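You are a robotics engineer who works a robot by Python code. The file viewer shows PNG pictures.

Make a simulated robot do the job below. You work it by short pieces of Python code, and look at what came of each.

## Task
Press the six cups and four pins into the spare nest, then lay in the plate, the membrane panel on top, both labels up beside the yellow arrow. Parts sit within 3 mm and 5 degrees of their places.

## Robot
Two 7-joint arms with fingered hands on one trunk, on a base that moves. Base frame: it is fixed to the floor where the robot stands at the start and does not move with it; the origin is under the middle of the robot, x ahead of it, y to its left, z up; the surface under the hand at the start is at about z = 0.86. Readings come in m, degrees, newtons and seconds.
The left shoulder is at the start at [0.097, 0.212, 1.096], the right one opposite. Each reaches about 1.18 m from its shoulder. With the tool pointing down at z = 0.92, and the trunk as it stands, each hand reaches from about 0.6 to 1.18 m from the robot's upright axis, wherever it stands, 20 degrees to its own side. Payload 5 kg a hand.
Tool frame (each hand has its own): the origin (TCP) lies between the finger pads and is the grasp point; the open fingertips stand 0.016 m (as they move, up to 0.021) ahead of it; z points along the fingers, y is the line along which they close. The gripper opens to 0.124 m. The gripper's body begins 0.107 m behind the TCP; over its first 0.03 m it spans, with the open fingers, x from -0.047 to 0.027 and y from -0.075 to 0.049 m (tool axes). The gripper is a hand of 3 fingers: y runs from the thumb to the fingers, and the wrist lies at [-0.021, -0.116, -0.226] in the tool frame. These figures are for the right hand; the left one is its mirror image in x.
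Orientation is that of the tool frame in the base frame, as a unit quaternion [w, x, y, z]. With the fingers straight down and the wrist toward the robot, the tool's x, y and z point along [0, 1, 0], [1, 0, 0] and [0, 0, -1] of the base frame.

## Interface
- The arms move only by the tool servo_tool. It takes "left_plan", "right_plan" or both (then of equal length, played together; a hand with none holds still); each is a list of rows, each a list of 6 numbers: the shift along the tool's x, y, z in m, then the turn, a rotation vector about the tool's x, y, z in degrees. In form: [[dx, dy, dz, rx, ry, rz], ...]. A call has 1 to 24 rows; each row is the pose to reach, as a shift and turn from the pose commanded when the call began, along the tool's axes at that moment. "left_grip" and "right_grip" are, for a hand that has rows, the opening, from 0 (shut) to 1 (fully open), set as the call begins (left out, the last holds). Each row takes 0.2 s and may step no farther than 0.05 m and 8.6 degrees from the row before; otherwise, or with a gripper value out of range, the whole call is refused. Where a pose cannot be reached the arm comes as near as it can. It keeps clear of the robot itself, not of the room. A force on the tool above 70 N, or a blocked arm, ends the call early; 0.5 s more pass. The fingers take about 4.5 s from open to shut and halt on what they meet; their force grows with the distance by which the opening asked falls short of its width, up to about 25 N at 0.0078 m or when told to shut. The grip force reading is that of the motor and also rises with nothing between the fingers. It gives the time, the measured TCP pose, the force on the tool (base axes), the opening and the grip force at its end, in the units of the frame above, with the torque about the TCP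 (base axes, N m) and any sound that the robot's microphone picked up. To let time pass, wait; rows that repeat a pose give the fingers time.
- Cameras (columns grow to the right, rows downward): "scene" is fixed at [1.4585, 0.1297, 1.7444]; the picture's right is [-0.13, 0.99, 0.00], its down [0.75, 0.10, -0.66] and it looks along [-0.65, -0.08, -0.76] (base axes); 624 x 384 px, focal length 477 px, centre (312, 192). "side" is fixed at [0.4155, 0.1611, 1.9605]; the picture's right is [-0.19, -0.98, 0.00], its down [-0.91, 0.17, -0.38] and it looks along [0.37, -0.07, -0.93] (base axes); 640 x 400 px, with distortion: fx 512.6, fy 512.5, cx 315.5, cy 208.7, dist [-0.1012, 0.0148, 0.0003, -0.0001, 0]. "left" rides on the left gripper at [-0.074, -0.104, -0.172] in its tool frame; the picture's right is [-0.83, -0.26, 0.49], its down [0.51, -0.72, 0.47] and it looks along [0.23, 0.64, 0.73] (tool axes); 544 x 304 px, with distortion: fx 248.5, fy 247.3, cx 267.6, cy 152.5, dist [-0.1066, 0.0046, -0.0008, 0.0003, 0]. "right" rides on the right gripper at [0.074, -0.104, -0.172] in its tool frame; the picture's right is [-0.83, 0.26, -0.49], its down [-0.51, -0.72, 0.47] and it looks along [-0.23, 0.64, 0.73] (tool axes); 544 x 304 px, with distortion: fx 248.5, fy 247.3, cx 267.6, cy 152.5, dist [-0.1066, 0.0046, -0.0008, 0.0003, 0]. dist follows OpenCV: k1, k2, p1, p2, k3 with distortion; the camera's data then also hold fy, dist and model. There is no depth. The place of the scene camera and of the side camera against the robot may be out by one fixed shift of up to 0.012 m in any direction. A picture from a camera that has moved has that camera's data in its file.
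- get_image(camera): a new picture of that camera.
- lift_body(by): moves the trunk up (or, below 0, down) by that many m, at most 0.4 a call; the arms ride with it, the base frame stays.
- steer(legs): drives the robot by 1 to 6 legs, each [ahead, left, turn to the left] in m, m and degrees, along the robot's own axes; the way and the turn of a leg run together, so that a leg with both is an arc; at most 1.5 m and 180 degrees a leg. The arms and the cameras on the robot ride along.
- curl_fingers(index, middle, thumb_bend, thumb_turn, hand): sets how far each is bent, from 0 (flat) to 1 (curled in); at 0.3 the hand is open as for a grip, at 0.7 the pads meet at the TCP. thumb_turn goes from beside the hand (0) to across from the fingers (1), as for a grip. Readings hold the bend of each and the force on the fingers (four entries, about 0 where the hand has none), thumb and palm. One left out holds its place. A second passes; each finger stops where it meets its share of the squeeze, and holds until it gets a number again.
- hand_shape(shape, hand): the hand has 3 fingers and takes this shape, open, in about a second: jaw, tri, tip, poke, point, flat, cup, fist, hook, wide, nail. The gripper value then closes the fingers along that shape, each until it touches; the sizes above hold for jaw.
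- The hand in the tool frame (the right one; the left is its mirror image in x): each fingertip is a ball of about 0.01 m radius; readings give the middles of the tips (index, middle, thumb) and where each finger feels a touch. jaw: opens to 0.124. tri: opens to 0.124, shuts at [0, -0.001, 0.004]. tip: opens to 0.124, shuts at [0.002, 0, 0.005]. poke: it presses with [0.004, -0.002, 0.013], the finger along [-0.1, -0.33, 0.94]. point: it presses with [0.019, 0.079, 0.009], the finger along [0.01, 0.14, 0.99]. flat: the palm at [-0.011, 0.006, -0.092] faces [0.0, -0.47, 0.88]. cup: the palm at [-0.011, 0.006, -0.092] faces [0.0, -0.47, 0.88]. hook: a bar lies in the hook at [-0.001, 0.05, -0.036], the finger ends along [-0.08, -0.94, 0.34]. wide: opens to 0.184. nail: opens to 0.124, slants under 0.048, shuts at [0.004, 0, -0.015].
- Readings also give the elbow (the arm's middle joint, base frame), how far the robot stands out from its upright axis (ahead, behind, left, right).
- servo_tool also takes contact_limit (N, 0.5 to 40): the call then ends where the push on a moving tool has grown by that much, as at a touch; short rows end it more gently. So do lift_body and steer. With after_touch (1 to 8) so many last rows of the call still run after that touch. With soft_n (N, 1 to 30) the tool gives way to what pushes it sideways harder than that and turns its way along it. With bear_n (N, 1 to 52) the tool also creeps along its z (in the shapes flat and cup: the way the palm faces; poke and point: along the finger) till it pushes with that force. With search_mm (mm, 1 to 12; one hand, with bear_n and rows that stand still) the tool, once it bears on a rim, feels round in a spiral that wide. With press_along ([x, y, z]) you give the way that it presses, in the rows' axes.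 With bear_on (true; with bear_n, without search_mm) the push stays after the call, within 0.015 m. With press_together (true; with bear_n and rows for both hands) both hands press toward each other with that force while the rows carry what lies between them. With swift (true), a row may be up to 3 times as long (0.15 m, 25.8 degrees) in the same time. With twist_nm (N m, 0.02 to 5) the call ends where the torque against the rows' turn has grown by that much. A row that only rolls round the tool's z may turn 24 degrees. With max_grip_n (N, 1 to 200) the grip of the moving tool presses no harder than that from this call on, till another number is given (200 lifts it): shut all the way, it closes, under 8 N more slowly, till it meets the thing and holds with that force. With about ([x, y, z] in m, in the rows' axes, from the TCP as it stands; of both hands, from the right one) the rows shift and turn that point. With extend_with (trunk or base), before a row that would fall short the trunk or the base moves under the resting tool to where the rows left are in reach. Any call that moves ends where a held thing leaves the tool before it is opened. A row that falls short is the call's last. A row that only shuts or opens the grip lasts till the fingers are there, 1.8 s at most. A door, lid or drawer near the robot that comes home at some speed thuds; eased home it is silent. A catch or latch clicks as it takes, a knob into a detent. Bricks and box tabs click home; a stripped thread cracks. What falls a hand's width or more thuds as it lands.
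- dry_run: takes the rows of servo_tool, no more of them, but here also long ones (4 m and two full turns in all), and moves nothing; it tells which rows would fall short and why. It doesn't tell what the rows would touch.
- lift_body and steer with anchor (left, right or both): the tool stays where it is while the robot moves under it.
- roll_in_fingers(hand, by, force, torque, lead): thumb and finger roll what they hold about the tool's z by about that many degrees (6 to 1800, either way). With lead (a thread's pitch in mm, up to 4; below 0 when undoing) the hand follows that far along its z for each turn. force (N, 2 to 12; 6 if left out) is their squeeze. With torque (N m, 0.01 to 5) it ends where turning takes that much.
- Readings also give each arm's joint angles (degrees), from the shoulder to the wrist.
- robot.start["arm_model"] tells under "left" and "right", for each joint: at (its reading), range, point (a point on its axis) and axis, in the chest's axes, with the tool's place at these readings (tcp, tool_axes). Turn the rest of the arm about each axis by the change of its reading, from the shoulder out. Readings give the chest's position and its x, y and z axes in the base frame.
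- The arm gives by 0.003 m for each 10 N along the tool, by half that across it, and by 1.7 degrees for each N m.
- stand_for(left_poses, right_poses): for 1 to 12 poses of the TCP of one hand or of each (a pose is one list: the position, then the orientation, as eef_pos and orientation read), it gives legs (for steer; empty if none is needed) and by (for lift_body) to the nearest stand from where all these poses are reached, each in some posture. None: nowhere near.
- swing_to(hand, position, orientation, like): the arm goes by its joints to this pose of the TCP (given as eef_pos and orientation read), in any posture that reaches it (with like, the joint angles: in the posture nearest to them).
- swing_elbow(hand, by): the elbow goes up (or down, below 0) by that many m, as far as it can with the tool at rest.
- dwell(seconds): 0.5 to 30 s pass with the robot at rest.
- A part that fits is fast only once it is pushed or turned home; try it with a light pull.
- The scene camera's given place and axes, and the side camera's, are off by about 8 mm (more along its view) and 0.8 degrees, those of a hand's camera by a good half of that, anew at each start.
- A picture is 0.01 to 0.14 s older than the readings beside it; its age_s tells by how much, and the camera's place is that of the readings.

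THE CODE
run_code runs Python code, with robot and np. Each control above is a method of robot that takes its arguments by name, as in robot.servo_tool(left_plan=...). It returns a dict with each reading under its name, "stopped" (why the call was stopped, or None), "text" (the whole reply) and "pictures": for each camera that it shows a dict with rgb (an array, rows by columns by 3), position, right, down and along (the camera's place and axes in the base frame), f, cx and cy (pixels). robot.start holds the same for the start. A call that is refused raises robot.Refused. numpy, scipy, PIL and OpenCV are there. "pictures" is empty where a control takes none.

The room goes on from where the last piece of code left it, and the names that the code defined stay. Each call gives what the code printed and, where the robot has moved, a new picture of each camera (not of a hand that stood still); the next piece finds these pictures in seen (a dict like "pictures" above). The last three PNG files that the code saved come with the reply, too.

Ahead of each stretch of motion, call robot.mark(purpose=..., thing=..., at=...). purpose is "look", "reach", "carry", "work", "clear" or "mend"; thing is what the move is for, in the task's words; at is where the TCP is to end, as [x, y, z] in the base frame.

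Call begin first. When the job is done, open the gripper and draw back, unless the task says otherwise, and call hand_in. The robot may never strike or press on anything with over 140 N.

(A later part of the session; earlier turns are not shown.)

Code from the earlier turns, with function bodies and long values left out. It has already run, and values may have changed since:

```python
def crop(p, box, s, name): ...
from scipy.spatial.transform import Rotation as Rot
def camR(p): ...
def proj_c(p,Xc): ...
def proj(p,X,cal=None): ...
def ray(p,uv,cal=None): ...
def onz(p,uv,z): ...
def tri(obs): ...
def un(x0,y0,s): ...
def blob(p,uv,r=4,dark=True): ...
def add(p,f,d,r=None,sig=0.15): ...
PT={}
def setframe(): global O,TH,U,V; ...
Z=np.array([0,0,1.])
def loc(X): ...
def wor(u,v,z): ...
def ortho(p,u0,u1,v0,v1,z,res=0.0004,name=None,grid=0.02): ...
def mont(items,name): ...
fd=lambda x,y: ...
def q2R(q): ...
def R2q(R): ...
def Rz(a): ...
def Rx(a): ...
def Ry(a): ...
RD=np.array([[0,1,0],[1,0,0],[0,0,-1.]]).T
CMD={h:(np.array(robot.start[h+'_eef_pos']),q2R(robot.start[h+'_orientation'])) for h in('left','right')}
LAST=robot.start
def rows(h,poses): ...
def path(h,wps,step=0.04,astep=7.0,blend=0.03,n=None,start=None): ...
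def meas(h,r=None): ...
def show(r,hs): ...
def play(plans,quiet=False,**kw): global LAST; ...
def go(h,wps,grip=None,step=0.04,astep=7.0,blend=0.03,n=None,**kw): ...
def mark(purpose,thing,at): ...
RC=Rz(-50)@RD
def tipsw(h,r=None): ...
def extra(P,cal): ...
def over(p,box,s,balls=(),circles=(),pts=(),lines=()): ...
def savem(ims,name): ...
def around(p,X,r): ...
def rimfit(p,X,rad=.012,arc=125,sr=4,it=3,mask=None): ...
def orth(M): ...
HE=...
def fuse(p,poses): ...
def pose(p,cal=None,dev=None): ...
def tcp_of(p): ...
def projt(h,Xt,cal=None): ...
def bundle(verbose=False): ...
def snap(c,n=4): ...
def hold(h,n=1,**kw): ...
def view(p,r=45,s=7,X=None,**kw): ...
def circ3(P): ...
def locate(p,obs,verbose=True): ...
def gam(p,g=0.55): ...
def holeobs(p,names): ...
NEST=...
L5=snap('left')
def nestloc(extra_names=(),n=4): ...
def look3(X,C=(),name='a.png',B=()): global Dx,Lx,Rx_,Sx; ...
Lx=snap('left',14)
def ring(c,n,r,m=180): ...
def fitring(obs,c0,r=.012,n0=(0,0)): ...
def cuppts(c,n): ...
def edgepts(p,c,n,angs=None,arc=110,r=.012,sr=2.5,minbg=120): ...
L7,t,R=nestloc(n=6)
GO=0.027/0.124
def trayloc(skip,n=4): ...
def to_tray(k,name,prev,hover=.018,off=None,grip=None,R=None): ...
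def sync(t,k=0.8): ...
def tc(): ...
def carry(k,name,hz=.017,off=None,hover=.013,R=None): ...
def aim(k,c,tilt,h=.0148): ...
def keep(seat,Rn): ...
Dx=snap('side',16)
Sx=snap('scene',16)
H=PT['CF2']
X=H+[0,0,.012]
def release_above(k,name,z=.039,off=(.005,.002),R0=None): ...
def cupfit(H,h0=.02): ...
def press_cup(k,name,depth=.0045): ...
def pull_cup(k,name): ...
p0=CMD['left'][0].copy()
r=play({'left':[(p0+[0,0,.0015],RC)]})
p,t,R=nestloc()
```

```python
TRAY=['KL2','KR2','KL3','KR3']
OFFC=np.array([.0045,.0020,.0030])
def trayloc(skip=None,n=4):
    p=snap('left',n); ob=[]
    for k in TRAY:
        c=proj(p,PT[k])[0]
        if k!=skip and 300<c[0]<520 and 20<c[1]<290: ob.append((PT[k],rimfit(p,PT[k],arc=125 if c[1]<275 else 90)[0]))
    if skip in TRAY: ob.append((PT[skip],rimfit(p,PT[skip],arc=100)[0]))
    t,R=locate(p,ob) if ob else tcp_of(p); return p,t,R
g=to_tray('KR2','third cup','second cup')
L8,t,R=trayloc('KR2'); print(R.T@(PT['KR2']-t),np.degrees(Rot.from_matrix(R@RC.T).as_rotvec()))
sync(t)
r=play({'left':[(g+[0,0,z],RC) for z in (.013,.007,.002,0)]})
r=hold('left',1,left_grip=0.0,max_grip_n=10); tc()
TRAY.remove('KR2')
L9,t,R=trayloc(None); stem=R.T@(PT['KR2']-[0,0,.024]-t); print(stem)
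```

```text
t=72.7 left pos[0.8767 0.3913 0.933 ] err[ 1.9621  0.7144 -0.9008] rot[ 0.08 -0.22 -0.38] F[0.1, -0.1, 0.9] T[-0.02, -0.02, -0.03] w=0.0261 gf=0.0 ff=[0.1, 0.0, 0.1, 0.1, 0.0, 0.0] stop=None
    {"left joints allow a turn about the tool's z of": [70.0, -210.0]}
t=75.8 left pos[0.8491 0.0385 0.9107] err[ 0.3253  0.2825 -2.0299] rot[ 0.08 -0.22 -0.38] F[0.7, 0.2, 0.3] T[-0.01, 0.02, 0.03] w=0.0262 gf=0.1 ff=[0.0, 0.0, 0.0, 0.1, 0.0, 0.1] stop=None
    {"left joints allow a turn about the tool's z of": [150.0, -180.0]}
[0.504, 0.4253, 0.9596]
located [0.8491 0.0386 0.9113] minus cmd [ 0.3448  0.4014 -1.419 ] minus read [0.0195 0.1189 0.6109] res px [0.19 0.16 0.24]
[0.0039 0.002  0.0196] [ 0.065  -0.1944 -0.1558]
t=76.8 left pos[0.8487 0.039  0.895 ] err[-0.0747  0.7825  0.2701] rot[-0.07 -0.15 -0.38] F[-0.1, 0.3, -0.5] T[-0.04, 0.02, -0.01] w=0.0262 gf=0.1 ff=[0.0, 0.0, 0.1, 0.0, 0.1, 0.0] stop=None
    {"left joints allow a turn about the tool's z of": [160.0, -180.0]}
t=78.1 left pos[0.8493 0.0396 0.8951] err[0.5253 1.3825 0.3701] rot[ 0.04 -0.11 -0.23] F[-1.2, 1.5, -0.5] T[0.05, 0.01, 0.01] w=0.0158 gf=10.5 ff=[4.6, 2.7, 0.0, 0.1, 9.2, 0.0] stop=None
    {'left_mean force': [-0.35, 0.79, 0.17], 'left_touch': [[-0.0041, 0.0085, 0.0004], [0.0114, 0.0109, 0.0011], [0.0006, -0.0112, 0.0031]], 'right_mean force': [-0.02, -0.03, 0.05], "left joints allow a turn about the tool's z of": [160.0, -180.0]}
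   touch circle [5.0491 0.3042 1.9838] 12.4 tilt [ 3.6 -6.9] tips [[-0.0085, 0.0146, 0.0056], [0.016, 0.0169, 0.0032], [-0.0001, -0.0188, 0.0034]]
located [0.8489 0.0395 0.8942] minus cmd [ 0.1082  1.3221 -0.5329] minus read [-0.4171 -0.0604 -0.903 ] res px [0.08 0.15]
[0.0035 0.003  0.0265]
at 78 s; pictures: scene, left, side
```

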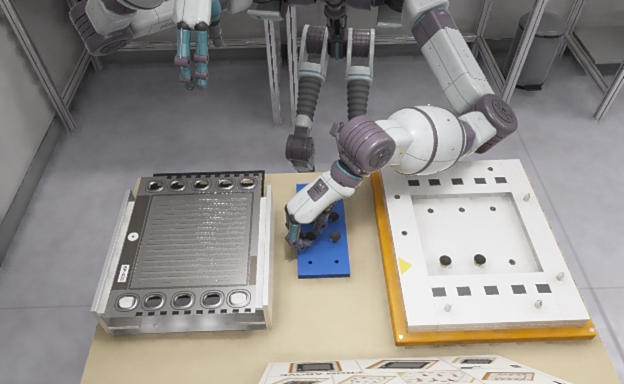

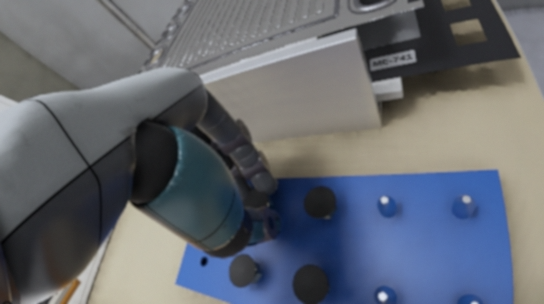

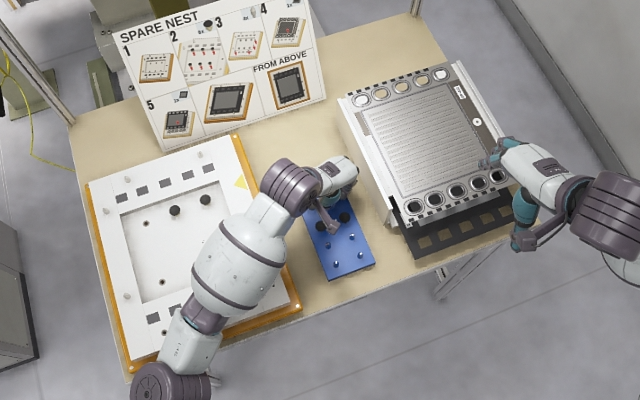

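```python
tg=PT['CF3']+[0,0,.017]-RC@np.array([.004,.002,0]); p0=CMD['left'][0].copy()
mark('carry','third cup',tg)
r=play({'left':[(p0+[0,0,z],RC) for z in (.003,.009,.016)]}); tc()
def body(by,**kw):
    global LAST
    r=robot.lift_body(by=by,**kw); LAST=r; show(r,['left','right'])
    for h in CMD: CMD[h]=meas(h)
    print(r['left_elbow'],r['right_elbow'],r['chest position']); return r
r=body(0.07); tc()
```

```text
t=79.1 left pos[0.8485 0.0375 0.9106] err[-0.2747 -0.7175 -0.1299] rot[ 0.08 -0.22 -0.38] F[-0.2, -0.4, -0.9] T[0.0, 0.0, 0.03] w=0.0143 gf=6.7 ff=[3.8, 3.8, 0.0, 0.0, 5.6, 0.0] stop=None
    {'left_touch': [[-0.0024, 0.0102, 0.0021], [0.0113, 0.0099, 0.0034], [0.0021, -0.0093, 0.0033]], "left joints allow a turn about the tool's z of": [150.0, -180.0]}
   touch circle [4.232  1.484  3.0708] 11.0 tilt [ 5.4 -2.3] tips [[-0.0087, 0.0128, 0.0056], [0.0164, 0.0154, 0.0041], [-0.0005, -0.017, 0.0029]]
t=80.5 left pos[0.8494 0.037  0.9809] err[ 0.6253 -1.2175 70.1701] rot[-0.07 -0.15 -0.38] F[0.5, 0.2, 0.0] T[-0.03, 0.02, 0.02] w=0.0126 gf=8.0 ff=[3.8, 4.4, 0.0, 0.0, 5.9, 0.0] stop=None
t=80.5 right pos[ 0.6684 -0.1878  1.2602] err[ 0.2 -0.9 68.8] rot[0.   0.16 0.  ] F[-0.3, 0.1, 0.3] T[-0.05, 0.0, 0.01] w=0.1239 gf=0.1 ff=[0.1, 0.1, 0.0, 0.0, 0.0, 0.0] stop=None
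    {'left_touch': [[-0.002, 0.0093, 0.0022], [0.0116, 0.0105, 0.0035], [0.002, -0.009, 0.0024]]}
[0.4959, 0.3792, 0.976] [0.4526, -0.5224, 1.1897] [0.0694, -0.001, 1.171]
   touch circle [5.5538 1.3698 2.838 ] 11.0 tilt [5.4 0.6] tips [[-0.0094, 0.0124, 0.0052], [0.0157, 0.0168, 0.0051], [-0.0005, -0.017, 0.0029]]
at 81 s; pictures: scene, right, left, side
```

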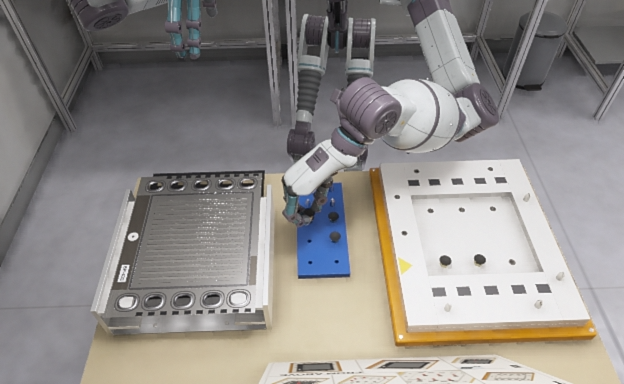

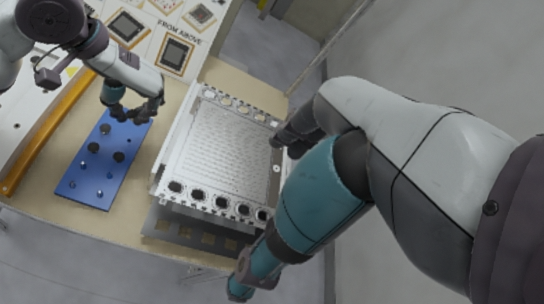

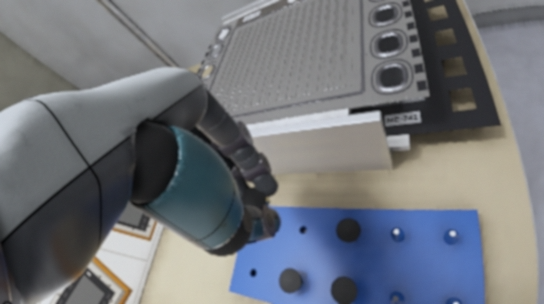

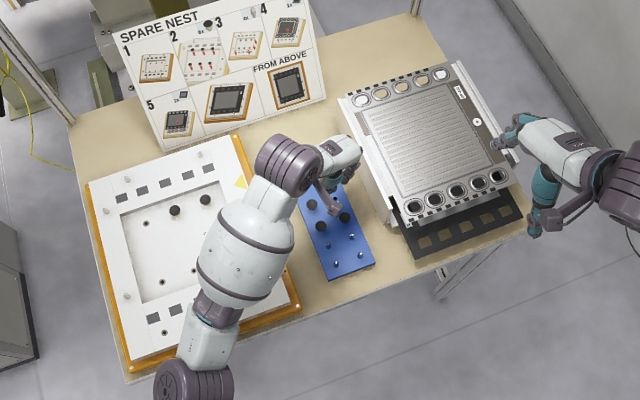

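```python
L10,t,R=trayloc(None); R10=snap('right',10); S10=snap('scene',10); D10=snap('side',10)
CMD['left']=(t,R)
c1=np.array([.005,.0014,.0029]); n1=np.array([.094,-.01,-1]); n1/=np.linalg.norm(n1)
def cuppts(c,n): return [ring(c,n,.012,30),ring(c-.016*n,n,.0085,20),ring(c-.026*n,n,.003,10)]
savem([view(gam(p),rr,s,X=t+R@c1-[0,0,.012],pts=cuppts(t+R@c1,R@n1)) for p,rr,s in ((L10,25,8),(D10,12,15),(S10,12,15),(R10,12,15))],'c.png')
p0=t
r=go('left',[(np.r_[tg[:2]+.05*(p0-tg)[:2],.978],RC),(tg+[0,0,.016],RC)],step=.033,blend=.035); print(r['left_elbow']); c1,n1=tc()
H=PT['CF3']; USED=['CF1','CF2','CF3']; X=H+[0,0,.018]
t,R=look3(X,[(H,.0065)]); print(R.T@(H-t))
savem([view(gam(p),rr,s,X=t+R@c1-[0,0,.012],pts=cuppts(t+R@c1,R@n1),circles=[(H,.0035)]) for p,rr,s in ((Lx,25,10),(Dx,12,18),(Sx,12,18))],'b.png')
```

```text
located [0.8494 0.0384 0.9802] minus cmd [ 0.0426  1.3789 -0.737 ] minus read [ 0.0426  1.3789 -0.737 ] res px [0.07]
t=84.2 left pos[0.8597 0.4597 0.9324] err[-2.4421  0.1825  0.0295] rot[0.18 0.19 0.35] F[0.5, 0.3, -0.5] T[-0.04, -0.03, 0.02] w=0.0126 gf=8.0 ff=[3.9, 4.4, 0.0, 0.1, 6.1, 0.0] stop=None
    {'left_touch': [[-0.0018, 0.0091, 0.0021], [0.0122, 0.0107, 0.0025], [0.0017, -0.0091, 0.0028]], "left joints allow a turn about the tool's z of": [60.0, -120.0]}
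[0.3897, 0.5451, 0.998]
   touch circle [6.1848 1.2052 2.6122] 11.2 tilt [ 1.8 -1.8] tips [[-0.0094, 0.0124, 0.0052], [0.0157, 0.0168, 0.0051], [-0.0005, -0.017, 0.0029]]
located [0.8595 0.4587 0.9325] minus cmd [-2.6616 -0.7778  0.1788] minus read [-0.2194 -0.9603  0.1493] res px [0.22 0.19 0.09 0.07 0.06]
  features ['CN1', 'CN2', 'CN3', 'PRf', 'SF1']
[0.0066 0.0032 0.0332]
at 84 s; pictures: scene, left, side, c.png, a.png, b.png
```

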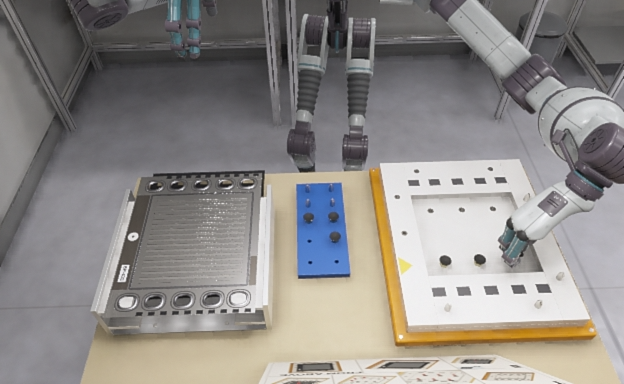

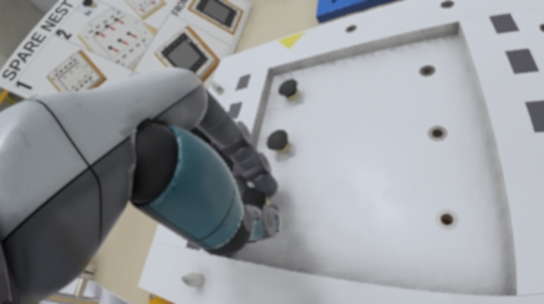

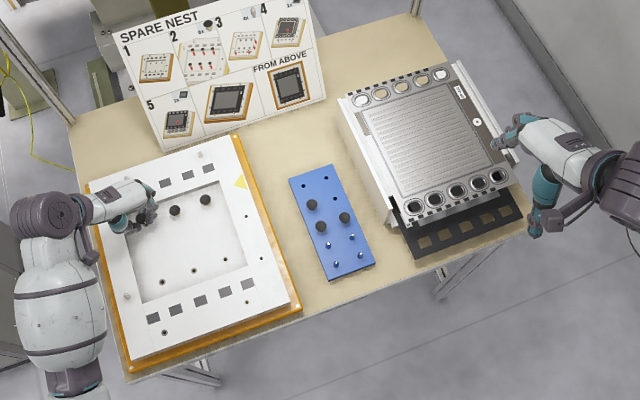

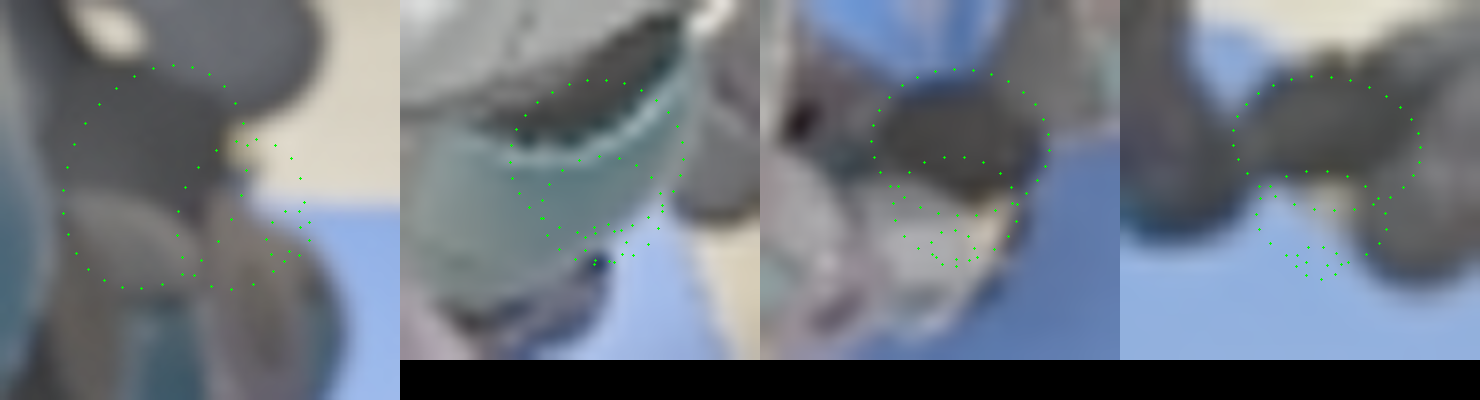

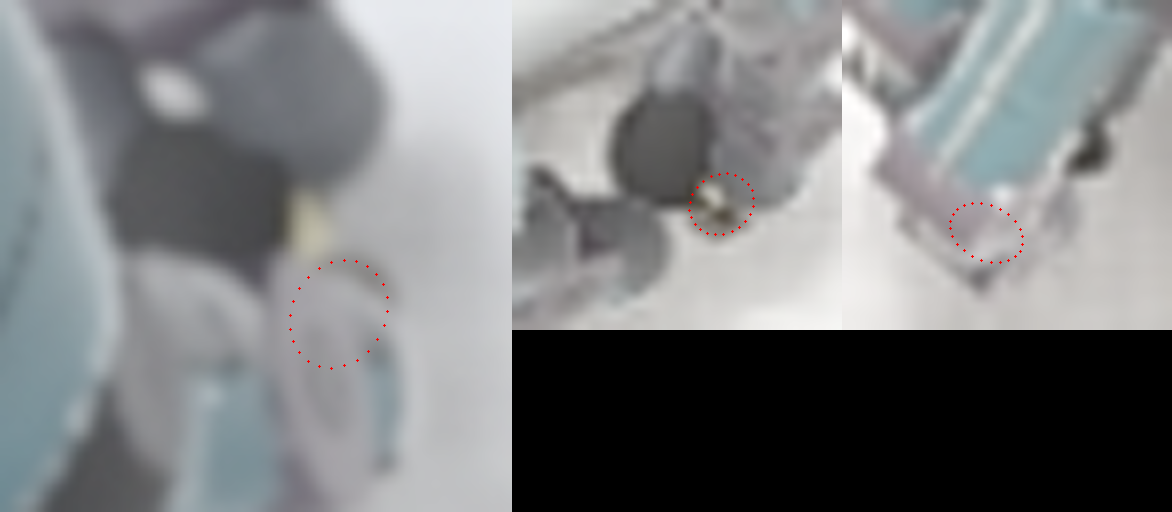

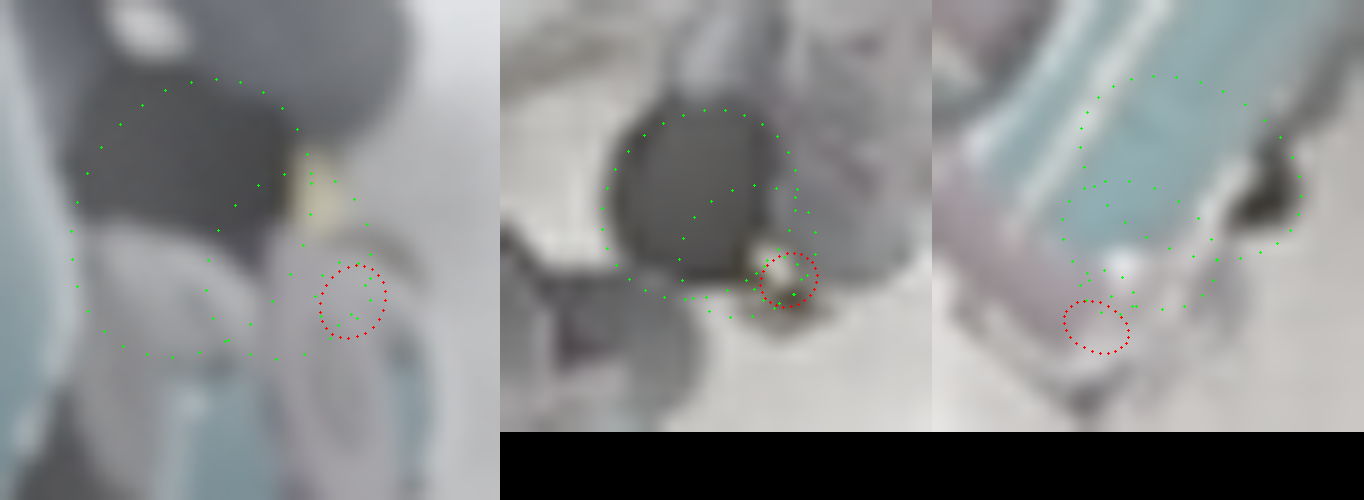

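```python
def insert(k,name,stem,zs,lim=3,R=None):
    R=RC if R is None else R
    H=PT[k]; b=H-R@np.r_[stem,0]
    mark('work',name,b+[0,0,zs[-1]])
    r=play({'left':[(b+[0,0,z],R) for z in zs]},contact_limit=lim)
    if r['stopped']: keep(b,R)
    tc(); t,R_=look3(H+[0,0,.015],[(H+[0,0,.016],.012),(H,.0065)]); print('hole in tool',R_.T@(H-t)*1000); return r,t
sync(t,1)
r,t=insert('CF3','third cup',[.0046,.002],(.0315,.030,.029,.028,.027,.026,.025,.024,.0225,.021,.0195))
```

```text
t=86.9 left pos[0.8611 0.4599 0.9234] err[-0.5825  0.7682  4.5295] rot[0.18 0.19 0.35] F[0.6, -0.5, 0.5] T[0.0, 0.01, 0.0] w=0.0129 gf=10.3 ff=[5.9, 8.3, 0.0, 0.0, 7.8, 0.1] stop=stopped in row 11 (left hand): the force on the tool changed by as much as was asked; the commanded pose now lies on the row's line, as far along as the tool got
    {'left_touch': [[-0.0008, 0.0107, 0.003], [0.0103, 0.0109, 0.0049], [0.0015, -0.0081, 0.0033]], "left joints allow a turn about the tool's z of": [60.0, -220.0], 'stopped in row 11 (left hand)': "the force on the tool changed by as much as was asked; the commanded pose now lies on the row's line, as far along as the tool got"}
   touch circle [4.9137 1.8708 3.9336] 10.6 tilt [9.7 0.3] tips [[-0.007, 0.0112, 0.0049], [0.0157, 0.017, 0.0042], [0.0004, -0.0176, 0.0029]]
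located [0.8615 0.4597 0.9232] minus cmd [-0.183   0.5965 -0.2172] minus read [ 0.3995 -0.1717 -0.2172] res px [0.23 0.14 0.06 0.11 0.13]
  features ['CN1', 'CN2', 'CN3', 'PRf', 'SF1']
hole in tool [ 4.3497  2.6614 23.8041]
at 87 s; pictures: scene, left, side, a.png
```

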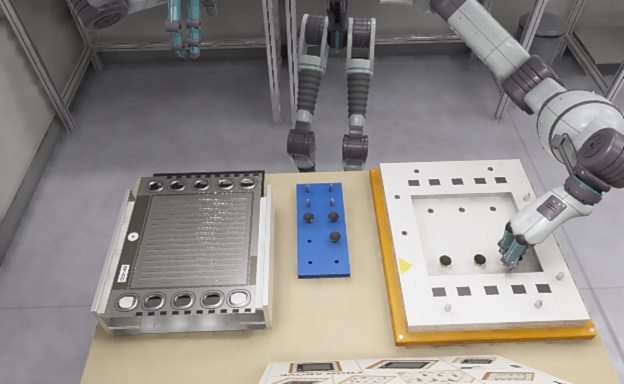

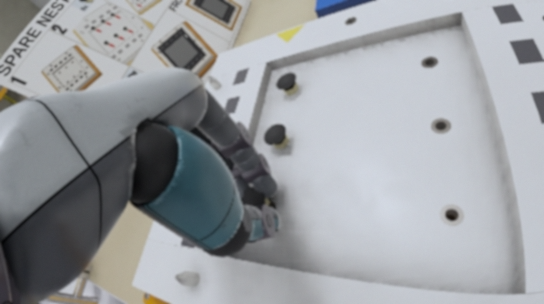

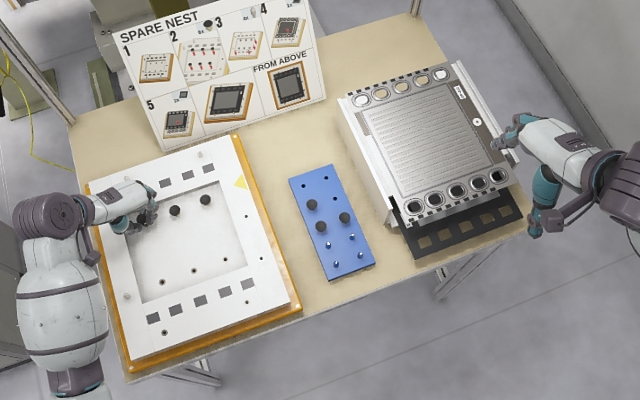

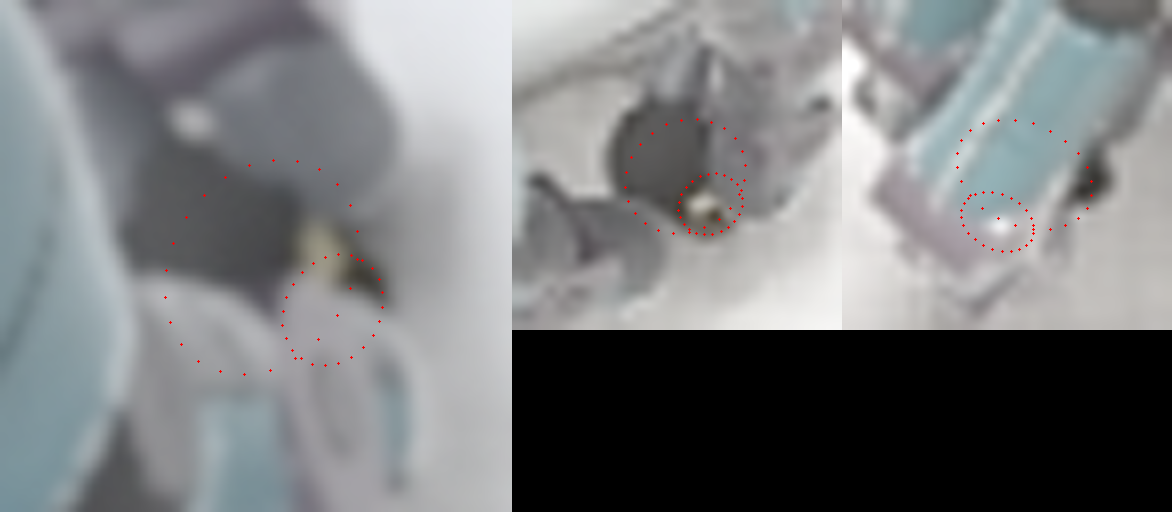

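```python
box=(230,175,290,230)
L11=snap('left',12); locate(L11,[(PT[k],uv) for k,uv in holeobs(L11,[k for k in NEST if k not in USED])])
def toolcup(p,c,n=(0,0,-1)):
    t,R=tcp_of(p); n=np.array(n,float); n/=np.linalg.norm(n); c=t+R@np.array(c); n=R@n
    return [ring(c,n,.012,30),ring(c-.008*n,n,.0085,20),ring(c-.016*n,n,.0085,20)]
savem([over(gam(L7,.45),box,8,pts=toolcup(L7,[.003,.0012,.0027])),over(gam(L5,.45),box,8,pts=toolcup(L5,[.005,.0014,0])),over(gam(L11,.45),box,8,pts=toolcup(L11,[.005,.0018,0]))],'a.png')
savem([over(gam(p,.45),box,8) for p in (L7,L5,L11)],'b.png')
Dx=snap('side',16); Sx=snap('scene',16); Rx_=snap('right',16)
pts=toolcup(L11,[.005,.0018,0]); X=H+[0,0,.015]
print(proj(Rx_,X))
savem([view(gam(Dx),11,22,X=X),view(gam(Dx),11,22,X=X,pts=pts,circles=[(H,.0035)]),view(gam(Sx),11,22,X=X,pts=pts)],'c.png')
```

```text
located [0.8615 0.4597 0.9232] minus cmd [-0.1831  0.5971 -0.2151] minus read [ 0.3994 -0.1711 -0.2151] res px [0.23 0.14 0.06 0.11 0.13]
[[-10.4933  39.9384]]
at 87 s; pictures: a.png, b.png, c.png
```

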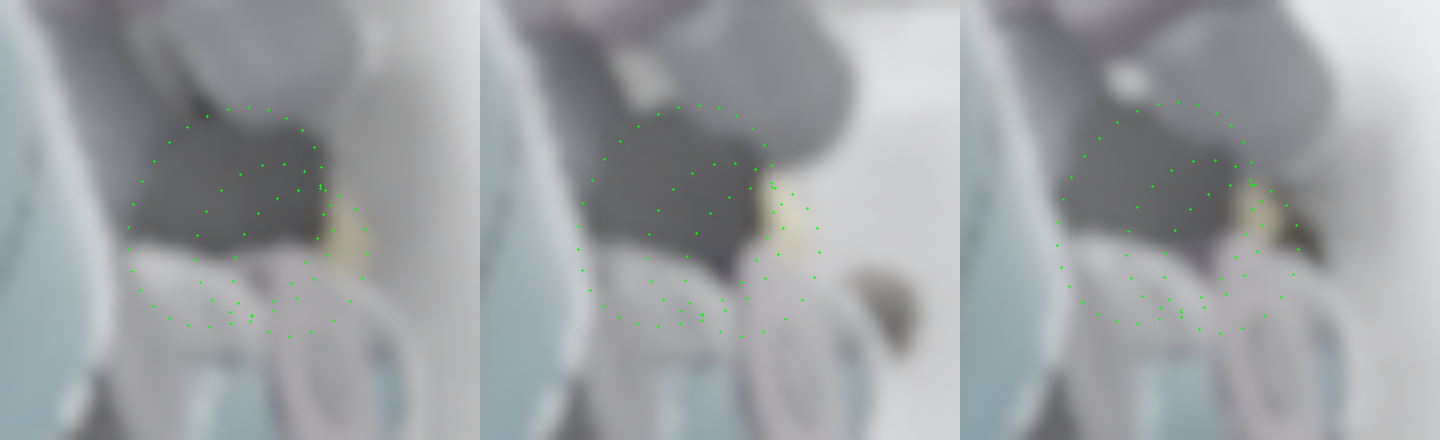

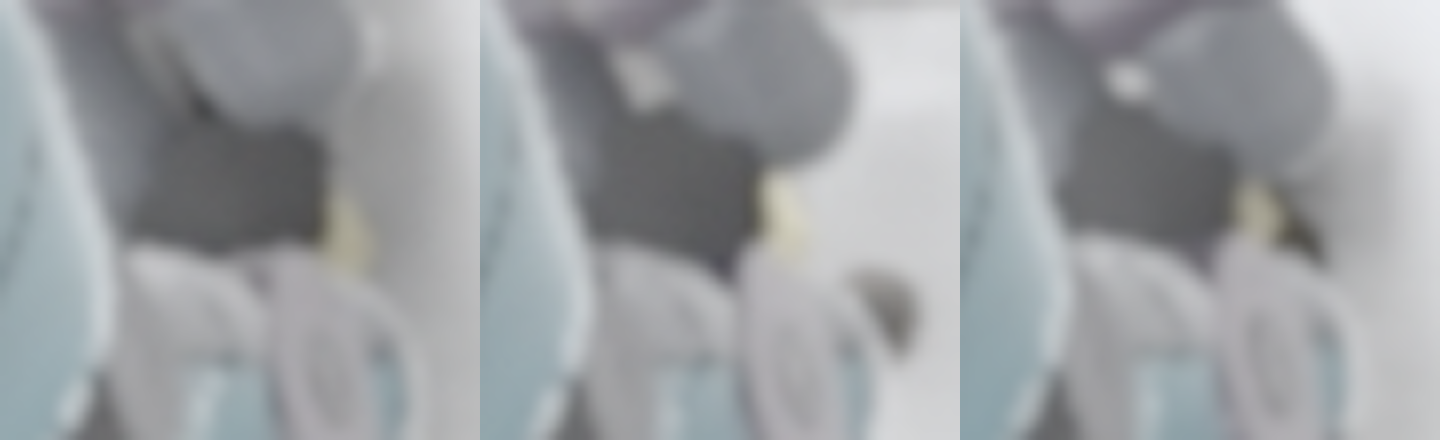

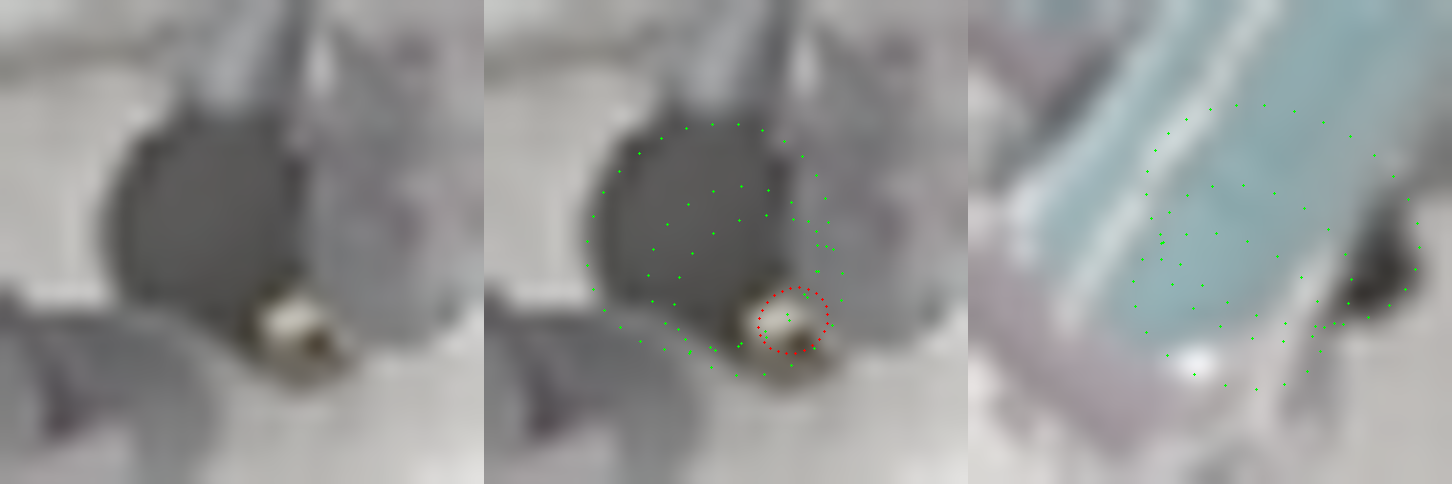

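```python
t,R=tcp_of(L11); CMD['left']=(t,RC)
d=RC@np.array([-.0022,.0008,0])
r=play({'left':[(t+d*s,RC) for s in (.2,.4,.6,.8,1)]},bear_n=2)
tc(); t,R=look3(H+[0,0,.015],[(H+[0,0,.016],.012),(H,.0065)]); print('hole in tool',R.T@(H-t)*1000)
savem([over(gam(p,.45),box,8) for p in (L11,Lx)],'b.png')
```

```text
t=88.0 left pos[0.86   0.46   0.9232] err[-0.3284  2.298   0.0151] rot[0.28 0.23 0.35] F[-0.1, 1.0, 2.7] T[0.03, -0.03, 0.02] w=0.0128 gf=10.0 ff=[6.3, 8.9, 0.1, 0.0, 8.0, 0.0] stop=None
    {'left_touch': [[-0.0019, 0.0085, 0.0012], [0.0105, 0.0111, 0.0045], [0.0037, -0.0083, 0.0012]], "left joints allow a turn about the tool's z of": [60.0, -220.0]}
   touch circle [6.0362 1.8121 2.6196] 10.5 tilt [13.8  4.6] tips [[-0.007, 0.0112, 0.0049], [0.0162, 0.0169, 0.0048], [0.0011, -0.0163, 0.0033]]
located [0.8606 0.4586 0.923 ] minus cmd [ 0.6112 -1.4198 -0.2418] minus read [ 0.6112 -1.4198 -0.2418] res px [0.19 0.22 0.11 0.08 0.04]
  features ['CN1', 'CN2', 'CN3', 'PRf', 'SF1']
hole in tool [ 5.7545  2.3988 23.5797]
at 88 s; pictures: scene, side, a.png, b.png
```

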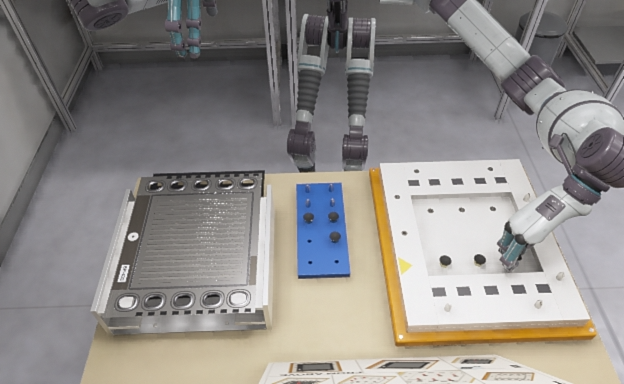

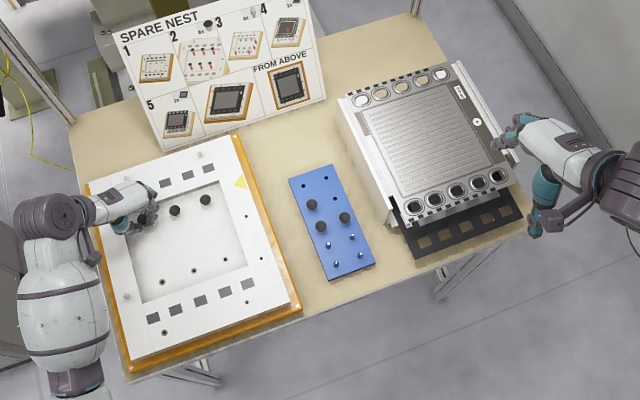

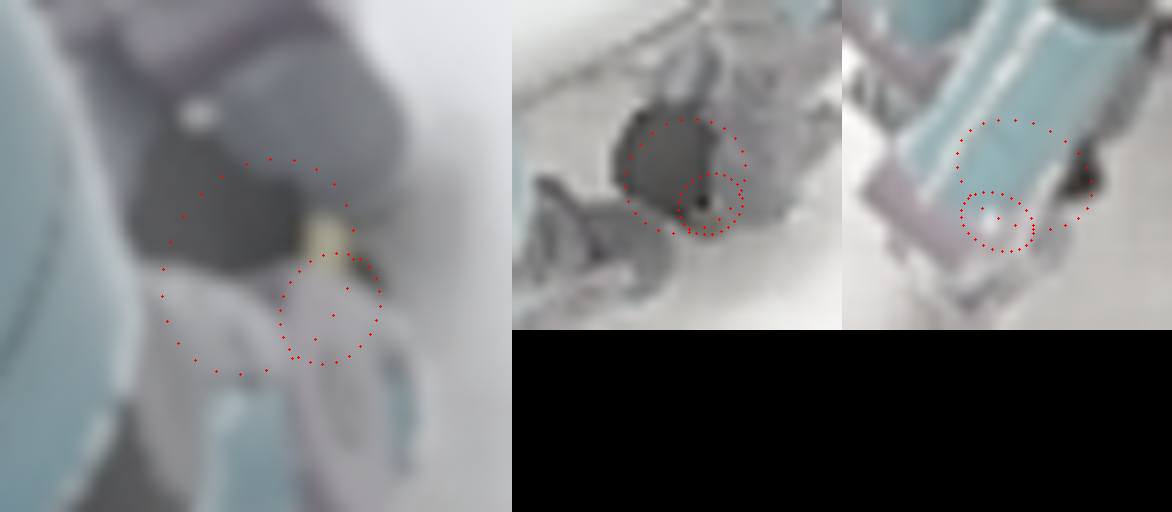

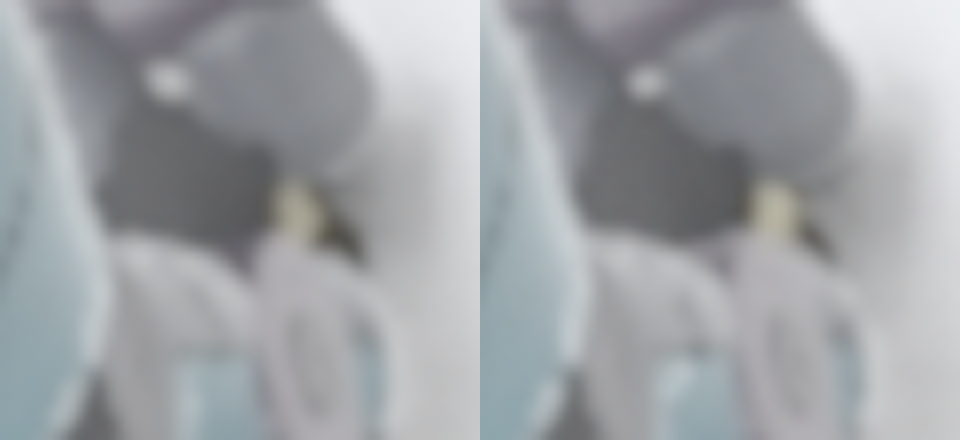

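```python
def spiral(centre,z0,radii=((.0006,.0013),(.0013,.002),(.002,.0027),(.0027,.0034)),f=2.5,sink=.0018,R=None):
    R=RC if R is None else R
    for r0,r1 in radii:
        z=CMD['left'][0][2]
        pl=[(np.r_[centre[:2]+(r0+(r1-r0)*s)*np.array([np.cos(6.283*s),np.sin(6.283*s)]),z],R) for s in np.arange(1,9)/8]
        r=play({'left':pl},bear_n=f); tc()
        p,t,R_=nestloc(n=2); CMD['left']=(np.r_[pl[-1][0][:2],t[2]],R)
        print('   sunk',(z0-t[2])*1000)
        if z0-t[2]>sink: return True
    return False
CMD['left']=(tcp_of(L11)[0]+d,RC)
z0=t[2]; ok=spiral(H-RC@np.array([.0058,.0016,0]),z0,radii=((.0007,.0014),(.0014,.0021)))
t,R=look3(H+[0,0,.015],[(H+[0,0,.016],.012),(H,.0065)]); print('hole in tool',R.T@(H-t)*1000)
savem([over(gam(p,.45),box,8) for p in (L11,Lx)],'b.png')
```

```text
t=90.1 left pos[0.8624 0.4586 0.923 ] err[-0.0204  0.5462 -0.1849] rot[0.18 0.19 0.35] F[-1.2, 0.1, 2.2] T[0.01, 0.05, 0.04] w=0.0143 gf=10.1 ff=[6.1, 7.6, 0.0, 0.1, 8.0, 0.1] stop=None
    {'left_touch': [[-0.0022, 0.0093, 0.0018], [0.0123, 0.0105, 0.0021], [0.003, -0.0083, 0.0012]], "left joints allow a turn about the tool's z of": [60.0, -220.0]}
   touch circle [5.7048 2.0621 1.6538] 10.7 tilt [1.  2.2] tips [[-0.0082, 0.0118, 0.0044], [0.0164, 0.0175, 0.0042], [0.0014, -0.0159, 0.0019]]
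located [0.862  0.4578 0.9224] minus cmd [-0.3657 -0.8336 -0.5588] minus read [-0.3657 -0.8336 -0.5588] res px [0.28 0.25 0.08 0.22 0.17]
  features ['CN1', 'CN2', 'CN3', 'PRf', 'SF1']
   sunk 0.5170738633329952
t=92.0 left pos[0.8616 0.4591 0.922 ] err[-1.5204  1.0463 -0.4412] rot[0.18 0.19 0.35] F[-1.9, 1.1, 1.5] T[0.04, 0.0, 0.02] w=0.0149 gf=10.2 ff=[5.8, 7.3, 0.1, 0.0, 7.7, 0.0] stop=None
    {'left_touch': [[-0.0016, 0.0092, 0.0027], [0.0112, 0.011, 0.0025], [0.0035, -0.0072, 0.0009]], "left joints allow a turn about the tool's z of": [60.0, -220.0]}
   touch circle [5.853  2.5239 1.8073] 10.0 tilt [-1.7  5.7] tips [[-0.0082, 0.0118, 0.0044], [0.0164, 0.0175, 0.0042], [0.0005, -0.015, 0.0012]]
located [0.8626 0.4581 0.9221] minus cmd [ 1.0473 -0.9724  0.0827] minus read [ 1.0473 -0.9724  0.0827] res px [0.31 0.15 0.13 0.1 ]
  features ['CN1', 'CN2', 'CN3', 'SF1']
   sunk 0.8755416738190913
located [0.8627 0.4581 0.922 ] minus cmd [-0.4533  0.0501 -0.094 ] minus read [ 1.0671 -0.9963 -0.0113] res px [0.31 0.13 0.08 0.08 0.11]
  features ['CN1', 'CN2', 'CN3', 'PRf', 'SF1']
hole in tool [ 4.5183  0.6568 22.6138]
at 92 s; pictures: scene, side, a.png, b.png
```

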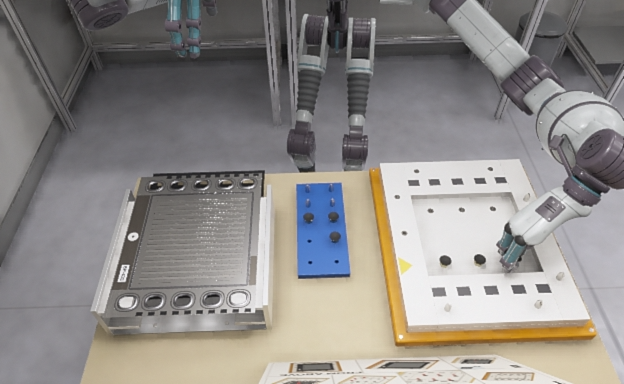

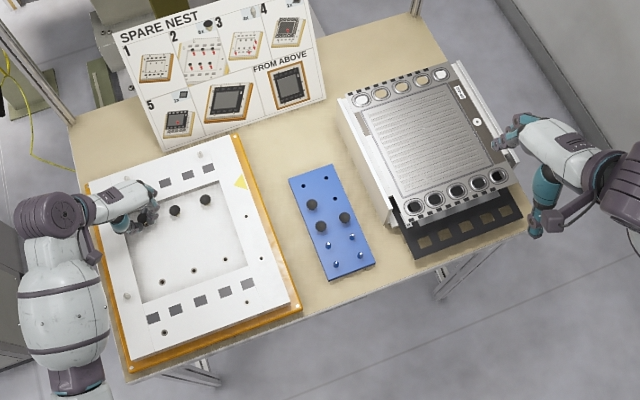

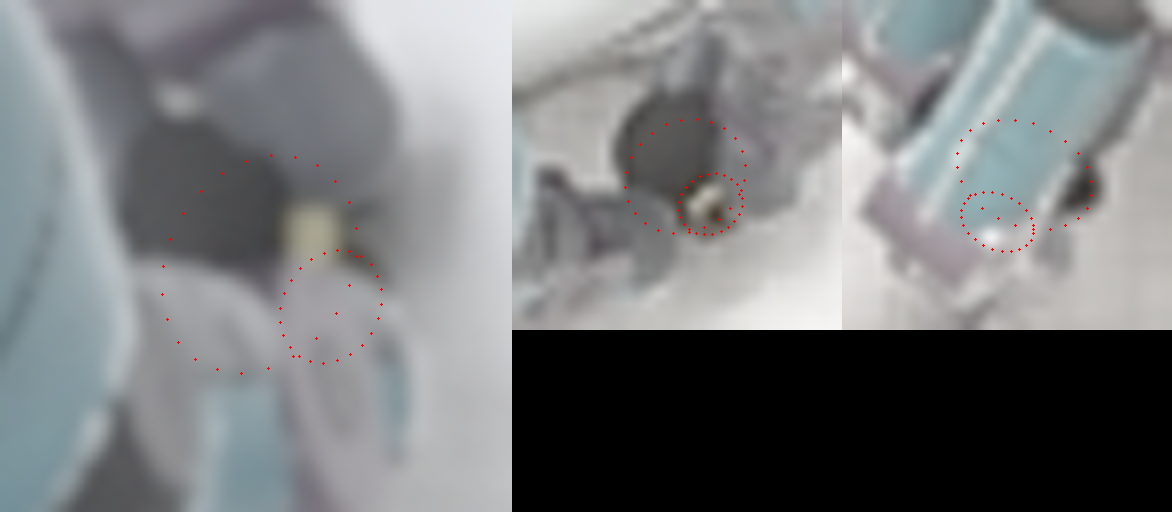

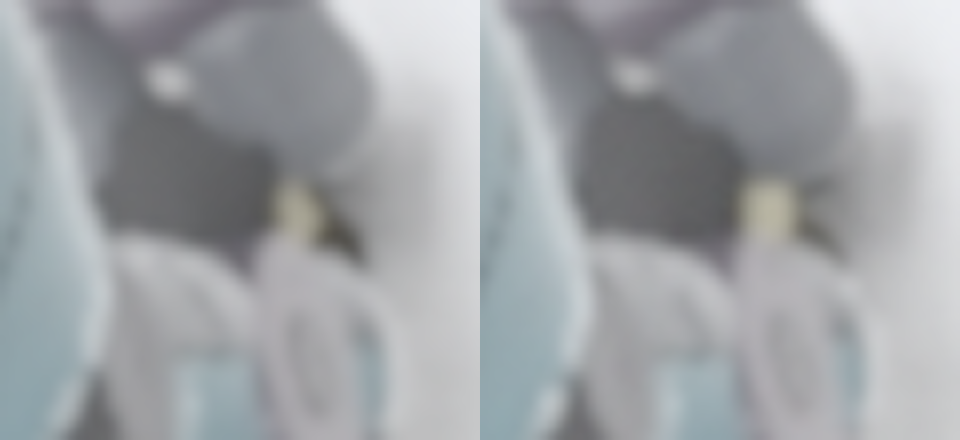

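```python
AM=robot.start['arm_model']
def rodr(a,th):
    K=np.array([[0,-a[2],a[1]],[a[2],0,-a[0]],[-a[1],a[0],0]]); return np.eye(3)+np.sin(th)*K+(1-np.cos(th))*K@K
def chest(r=None): r=r or LAST; return np.array(r['chest position']),np.array(r['chest axes']).T
def fk(h,q,ch=None):
    m=AM[h]; cp,cR=ch or chest(); R=cR.copy(); t=cp.copy(); P=[];A=[]
    for i in range(7):
        a=np.array(m['axis'][i]); a=a/np.linalg.norm(a); p=np.array(m['point'][i]); P.append(t+R@p); A.append(R@a)
        Ri=rodr(a,np.radians(q[i]-m['at'][i])); t=t+R@(p-Ri@p); R=R@Ri
    return t+R@np.array(m['tcp']),R@orth(np.array(m['tool_axes']).T),np.array(P),np.array(A)
def ik(h,p,R,q0,ch=None,it=60,pull=0.0):
    q=np.array(q0,float); lo,hi=np.array(AM[h]['range']).T
    for i in range(it):
        t,Rt,P,A=fk(h,q,ch); e=np.r_[p-t,.3*Rot.from_matrix(R@Rt.T).as_rotvec()]
        if np.linalg.norm(e)<3e-4: break
        J=np.r_[np.cross(A,t-P).T,.3*A.T]; e*=min(1,.12/np.linalg.norm(e)); w=np.ones(7)
        for k in range(2):
            Jw=J*w; dq=np.degrees(Jw.T@np.linalg.solve(Jw@Jw.T+1e-4*np.eye(6),e))
            bad=((q>=hi)&(dq>0))|((q<=lo)&(dq<0))
            if not bad.any(): break
            w[bad]=0
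        q=np.clip(q+dq*min(1,25/np.abs(dq).max()),lo,hi)
    return q,np.linalg.norm(e),P
for h in('left','right'):
    t_,R_,P,A=fk(h,LAST[h+'_joint angles']); print(h,LAST[h+'_joint angles'],t_-meas(h)[0],LAST[h+'_elbow']); print(P)
def height(X):
    l=loc(np.atleast_2d(X)); u,v=l[:,0],l[:,1]; z=np.zeros(len(l))
    return l
BOX=[(-.255,.5,-.75,.2,.86),(-.21,.21,-.175,.168,.918),(-.22,.2,-.745,-.425,.962),(-.185,.07,-.375,-.26,.90)]
def clear(X,r):
    l=loc(np.atleast_2d(X)); d=[]
    for u0,u1,v0,v1,z in BOX:
        dd=np.c_[np.maximum(u0-l[:,0],l[:,0]-u1),np.maximum(v0-l[:,1],l[:,1]-v1),l[:,2]-z]
        d.append(np.linalg.norm(np.clip(dd,0,None),axis=1)+np.minimum(dd.max(1),0)-r)
    return np.min(d,0)
def spheres(h,p,R,P,w=.03):
    s=1 if h=='right' else -1
    Ht=np.array([[0,w/2+.02,0,.025],[0,-w/2-.015,0,.018],[0,.04,-.04,.03],[0,.025,-.09,.035],[-.005,-.03,-.13,.04],[.01,-.06,-.07,.028],[-.015,-.075,-.18,.04],[.074,-.104,-.18,.028]])
    C=p+(Ht[:,:3]*[s,1,1])@R.T
    fa=[P[3]+(P[5]-P[3])*a for a in (0,.25,.5,.7,1)]+[P[6]]+[P[1]+(P[3]-P[1])*a for a in(.4,.7)]
    return np.r_[C,fa],np.r_[Ht[:,3],[.06,.05,.06,.075,.05,.05,.055,.055]]
pl_,Rl_=meas('left'); CL,rL=spheres('left',pl_,Rl_,fk('left',LAST['left_joint angles'])[2],.015)
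def campose(target,az,el,dist,R):
    c=target+dist*np.array([np.cos(np.radians(az))*np.cos(np.radians(el)),np.sin(np.radians(az))*np.cos(np.radians(el)),np.sin(np.radians(el))])
    p=c-R@HE['right'][0]; return p,projt('right',R.T@(target-p))[0],(R@HE['right'][1][:,2])@(target-c)/dist
cands=[]
for az in(215,230,245):
  for yaw in range(-20,100,15):
    for pit in range(20,100,15):
      for rol in range(0,100,20):
        R=Rz(yaw)@Rx(-rol)@Ry(-pit)@RD
        p,uv,cs=campose(H+[0,0,.005],az,22,.21,R)
        if cs<.7 or not(50<uv[0]<215 and 40<uv[1]<260): continue
        q,e,P=ik('right',p,R,LAST['right_joint angles'],it=30)
        if e>1e-3: continue
        C_,r_=spheres('right',p,R,P); c1_=clear(C_,r_).min(); c2_=(np.linalg.norm(C_[:,None]-CL,axis=2)-r_[:,None]-rL).min()
        cands.append((min(c1_,c2_),az,yaw,pit,rol,c1_,c2_,np.degrees(Rot.from_matrix(R@RD.T).magnitude()),uv.round(),p,q.round(),P[3]))
cands.sort(key=lambda c:-min(c[0],.03)+c[7]*1e-4)
for c_ in cands[:14]: print(c_[1:5],np.round(c_[5:8],3),*c_[8:])
```

```text
left [88.2, 45.5, -25.3, 68.8, 77.8, -87.4, -43.5] [0.0014 0.0001 0.0006] [0.3877, 0.5441, 0.9934]
[[0.0856 0.1278 1.1613]
 [0.0856 0.2116 1.1614]
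 [0.1689 0.314  1.105 ]
 [0.3906 0.5421 0.9942]
 [0.5299 0.5668 1.0297]
 [0.8054 0.5605 1.1488]
 [0.8266 0.5354 1.1047]]
right [122.6, 43.4, -45.2, 113.1, 71.2, -115.0, 55.1] [-0.0007 -0.0012 -0.001 ] [0.4516, -0.5238, 1.1905]
[[ 0.0856 -0.1281  1.1613]
 [ 0.0856 -0.2118  1.1613]
 [ 0.1898 -0.3105  1.1618]
 [ 0.4506 -0.522   1.1885]
 [ 0.504  -0.4324  1.2903]
 [ 0.552  -0.2091  1.4853]
 [ 0.585  -0.2091  1.4413]]
(245, 55, 65, 20) [ 0.027  0.022 92.16 ] [ 60. 217.] [0.9497 0.4121 1.0286] [100.  -5. -66.  54.   6.   8.  32.] [ 0.5312 -0.1405  0.9985]
(230, 40, 65, 20) [ 0.027  0.021 83.065] [ 60. 217.] [0.9344 0.3922 1.0286] [ 93.  -4. -60.  68. -31. -15.  57.] [ 0.507  -0.1453  0.9417]
(215, 25, 65, 20) [ 0.038  0.02  75.499] [ 60. 217.] [0.9144 0.377  1.0286] [102.  -2. -79.  75. -34. -44.  74.] [ 0.5351 -0.1639  1.0006]
(245, 55, 65, 0) [ 0.014  0.026 83.148] [ 80. 255.] [0.9594 0.4053 1.0046] [ 97.  -6. -62.  51.   9.   9.  43.] [ 0.5201 -0.1289  0.9755]
(215, 10, 65, 60) [ 0.039  0.014 90.469] [65. 62.] [0.907  0.3655 1.0579] [120.  -6. -99.  74. -11. -62.  43.] [ 0.5564 -0.1227  1.1378]
(230, 25, 65, 60) [ 0.039  0.014 98.17 ] [65. 62.] [0.9302 0.3792 1.0579] [113.  -2. -89.  73. -20. -40.  39.] [ 0.5571 -0.161   1.0883]
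(245, 55, 50, 20) [ 0.022  0.012 81.458] [103. 155.] [0.9637 0.4008 0.9793] [108.  -3. -81.  54.  30.  -3.  23.] [ 0.5489 -0.1503  1.0527]
(245, 40, 65, 60) [  0.039   0.014 107.051] [65. 62.] [0.9491 0.3985 1.0579] [106.  -2. -75.  66. -20. -14.  27.] [ 0.5457 -0.1608  1.0353]
(230, 40, 65, 40) [ 0.04   0.013 94.018] [ 55. 175.] [0.9219 0.407  1.0471] [100.  -3. -70.  69. -26. -17.  44.] [ 0.5306 -0.1571  0.9906]
(245, 55, 65, 40) [  0.04    0.013 103.641] [ 55. 175.] [0.9339 0.4232 1.0471] [104.  -3. -71.  58.   1.   6.  22.] [ 0.5403 -0.1496  1.0213]
(215, 25, 65, 0) [ 0.01   0.024 69.147] [ 80. 255.] [0.9194 0.3663 1.0046] [ 95.  -2. -73.  74. -41. -44.  91.] [ 0.5142 -0.1607  0.9519]
(215, 25, 50, 20) [ 0.022  0.009 62.37 ] [103. 155.] [0.9209 0.3602 0.9793] [105.  -2. -82.  74. -13. -50.  63.] [ 0.5426 -0.16    1.0248]
(215, 25, 65, 40) [ 0.04   0.011 85.56 ] [ 55. 175.] [0.9062 0.3945 1.0471] [109.  -3. -86.  75. -26. -44.  57.] [ 0.5495 -0.1544  1.0531]
(230, 40, 50, 20) [ 0.022  0.009 71.099] [103. 155.] [0.945  0.3777 0.9793] [101.  -2. -72.  67.  -5. -27.  47.] [ 0.5337 -0.1626  0.9971]
at 92 s; pictures: none, as the robot has not moved
```

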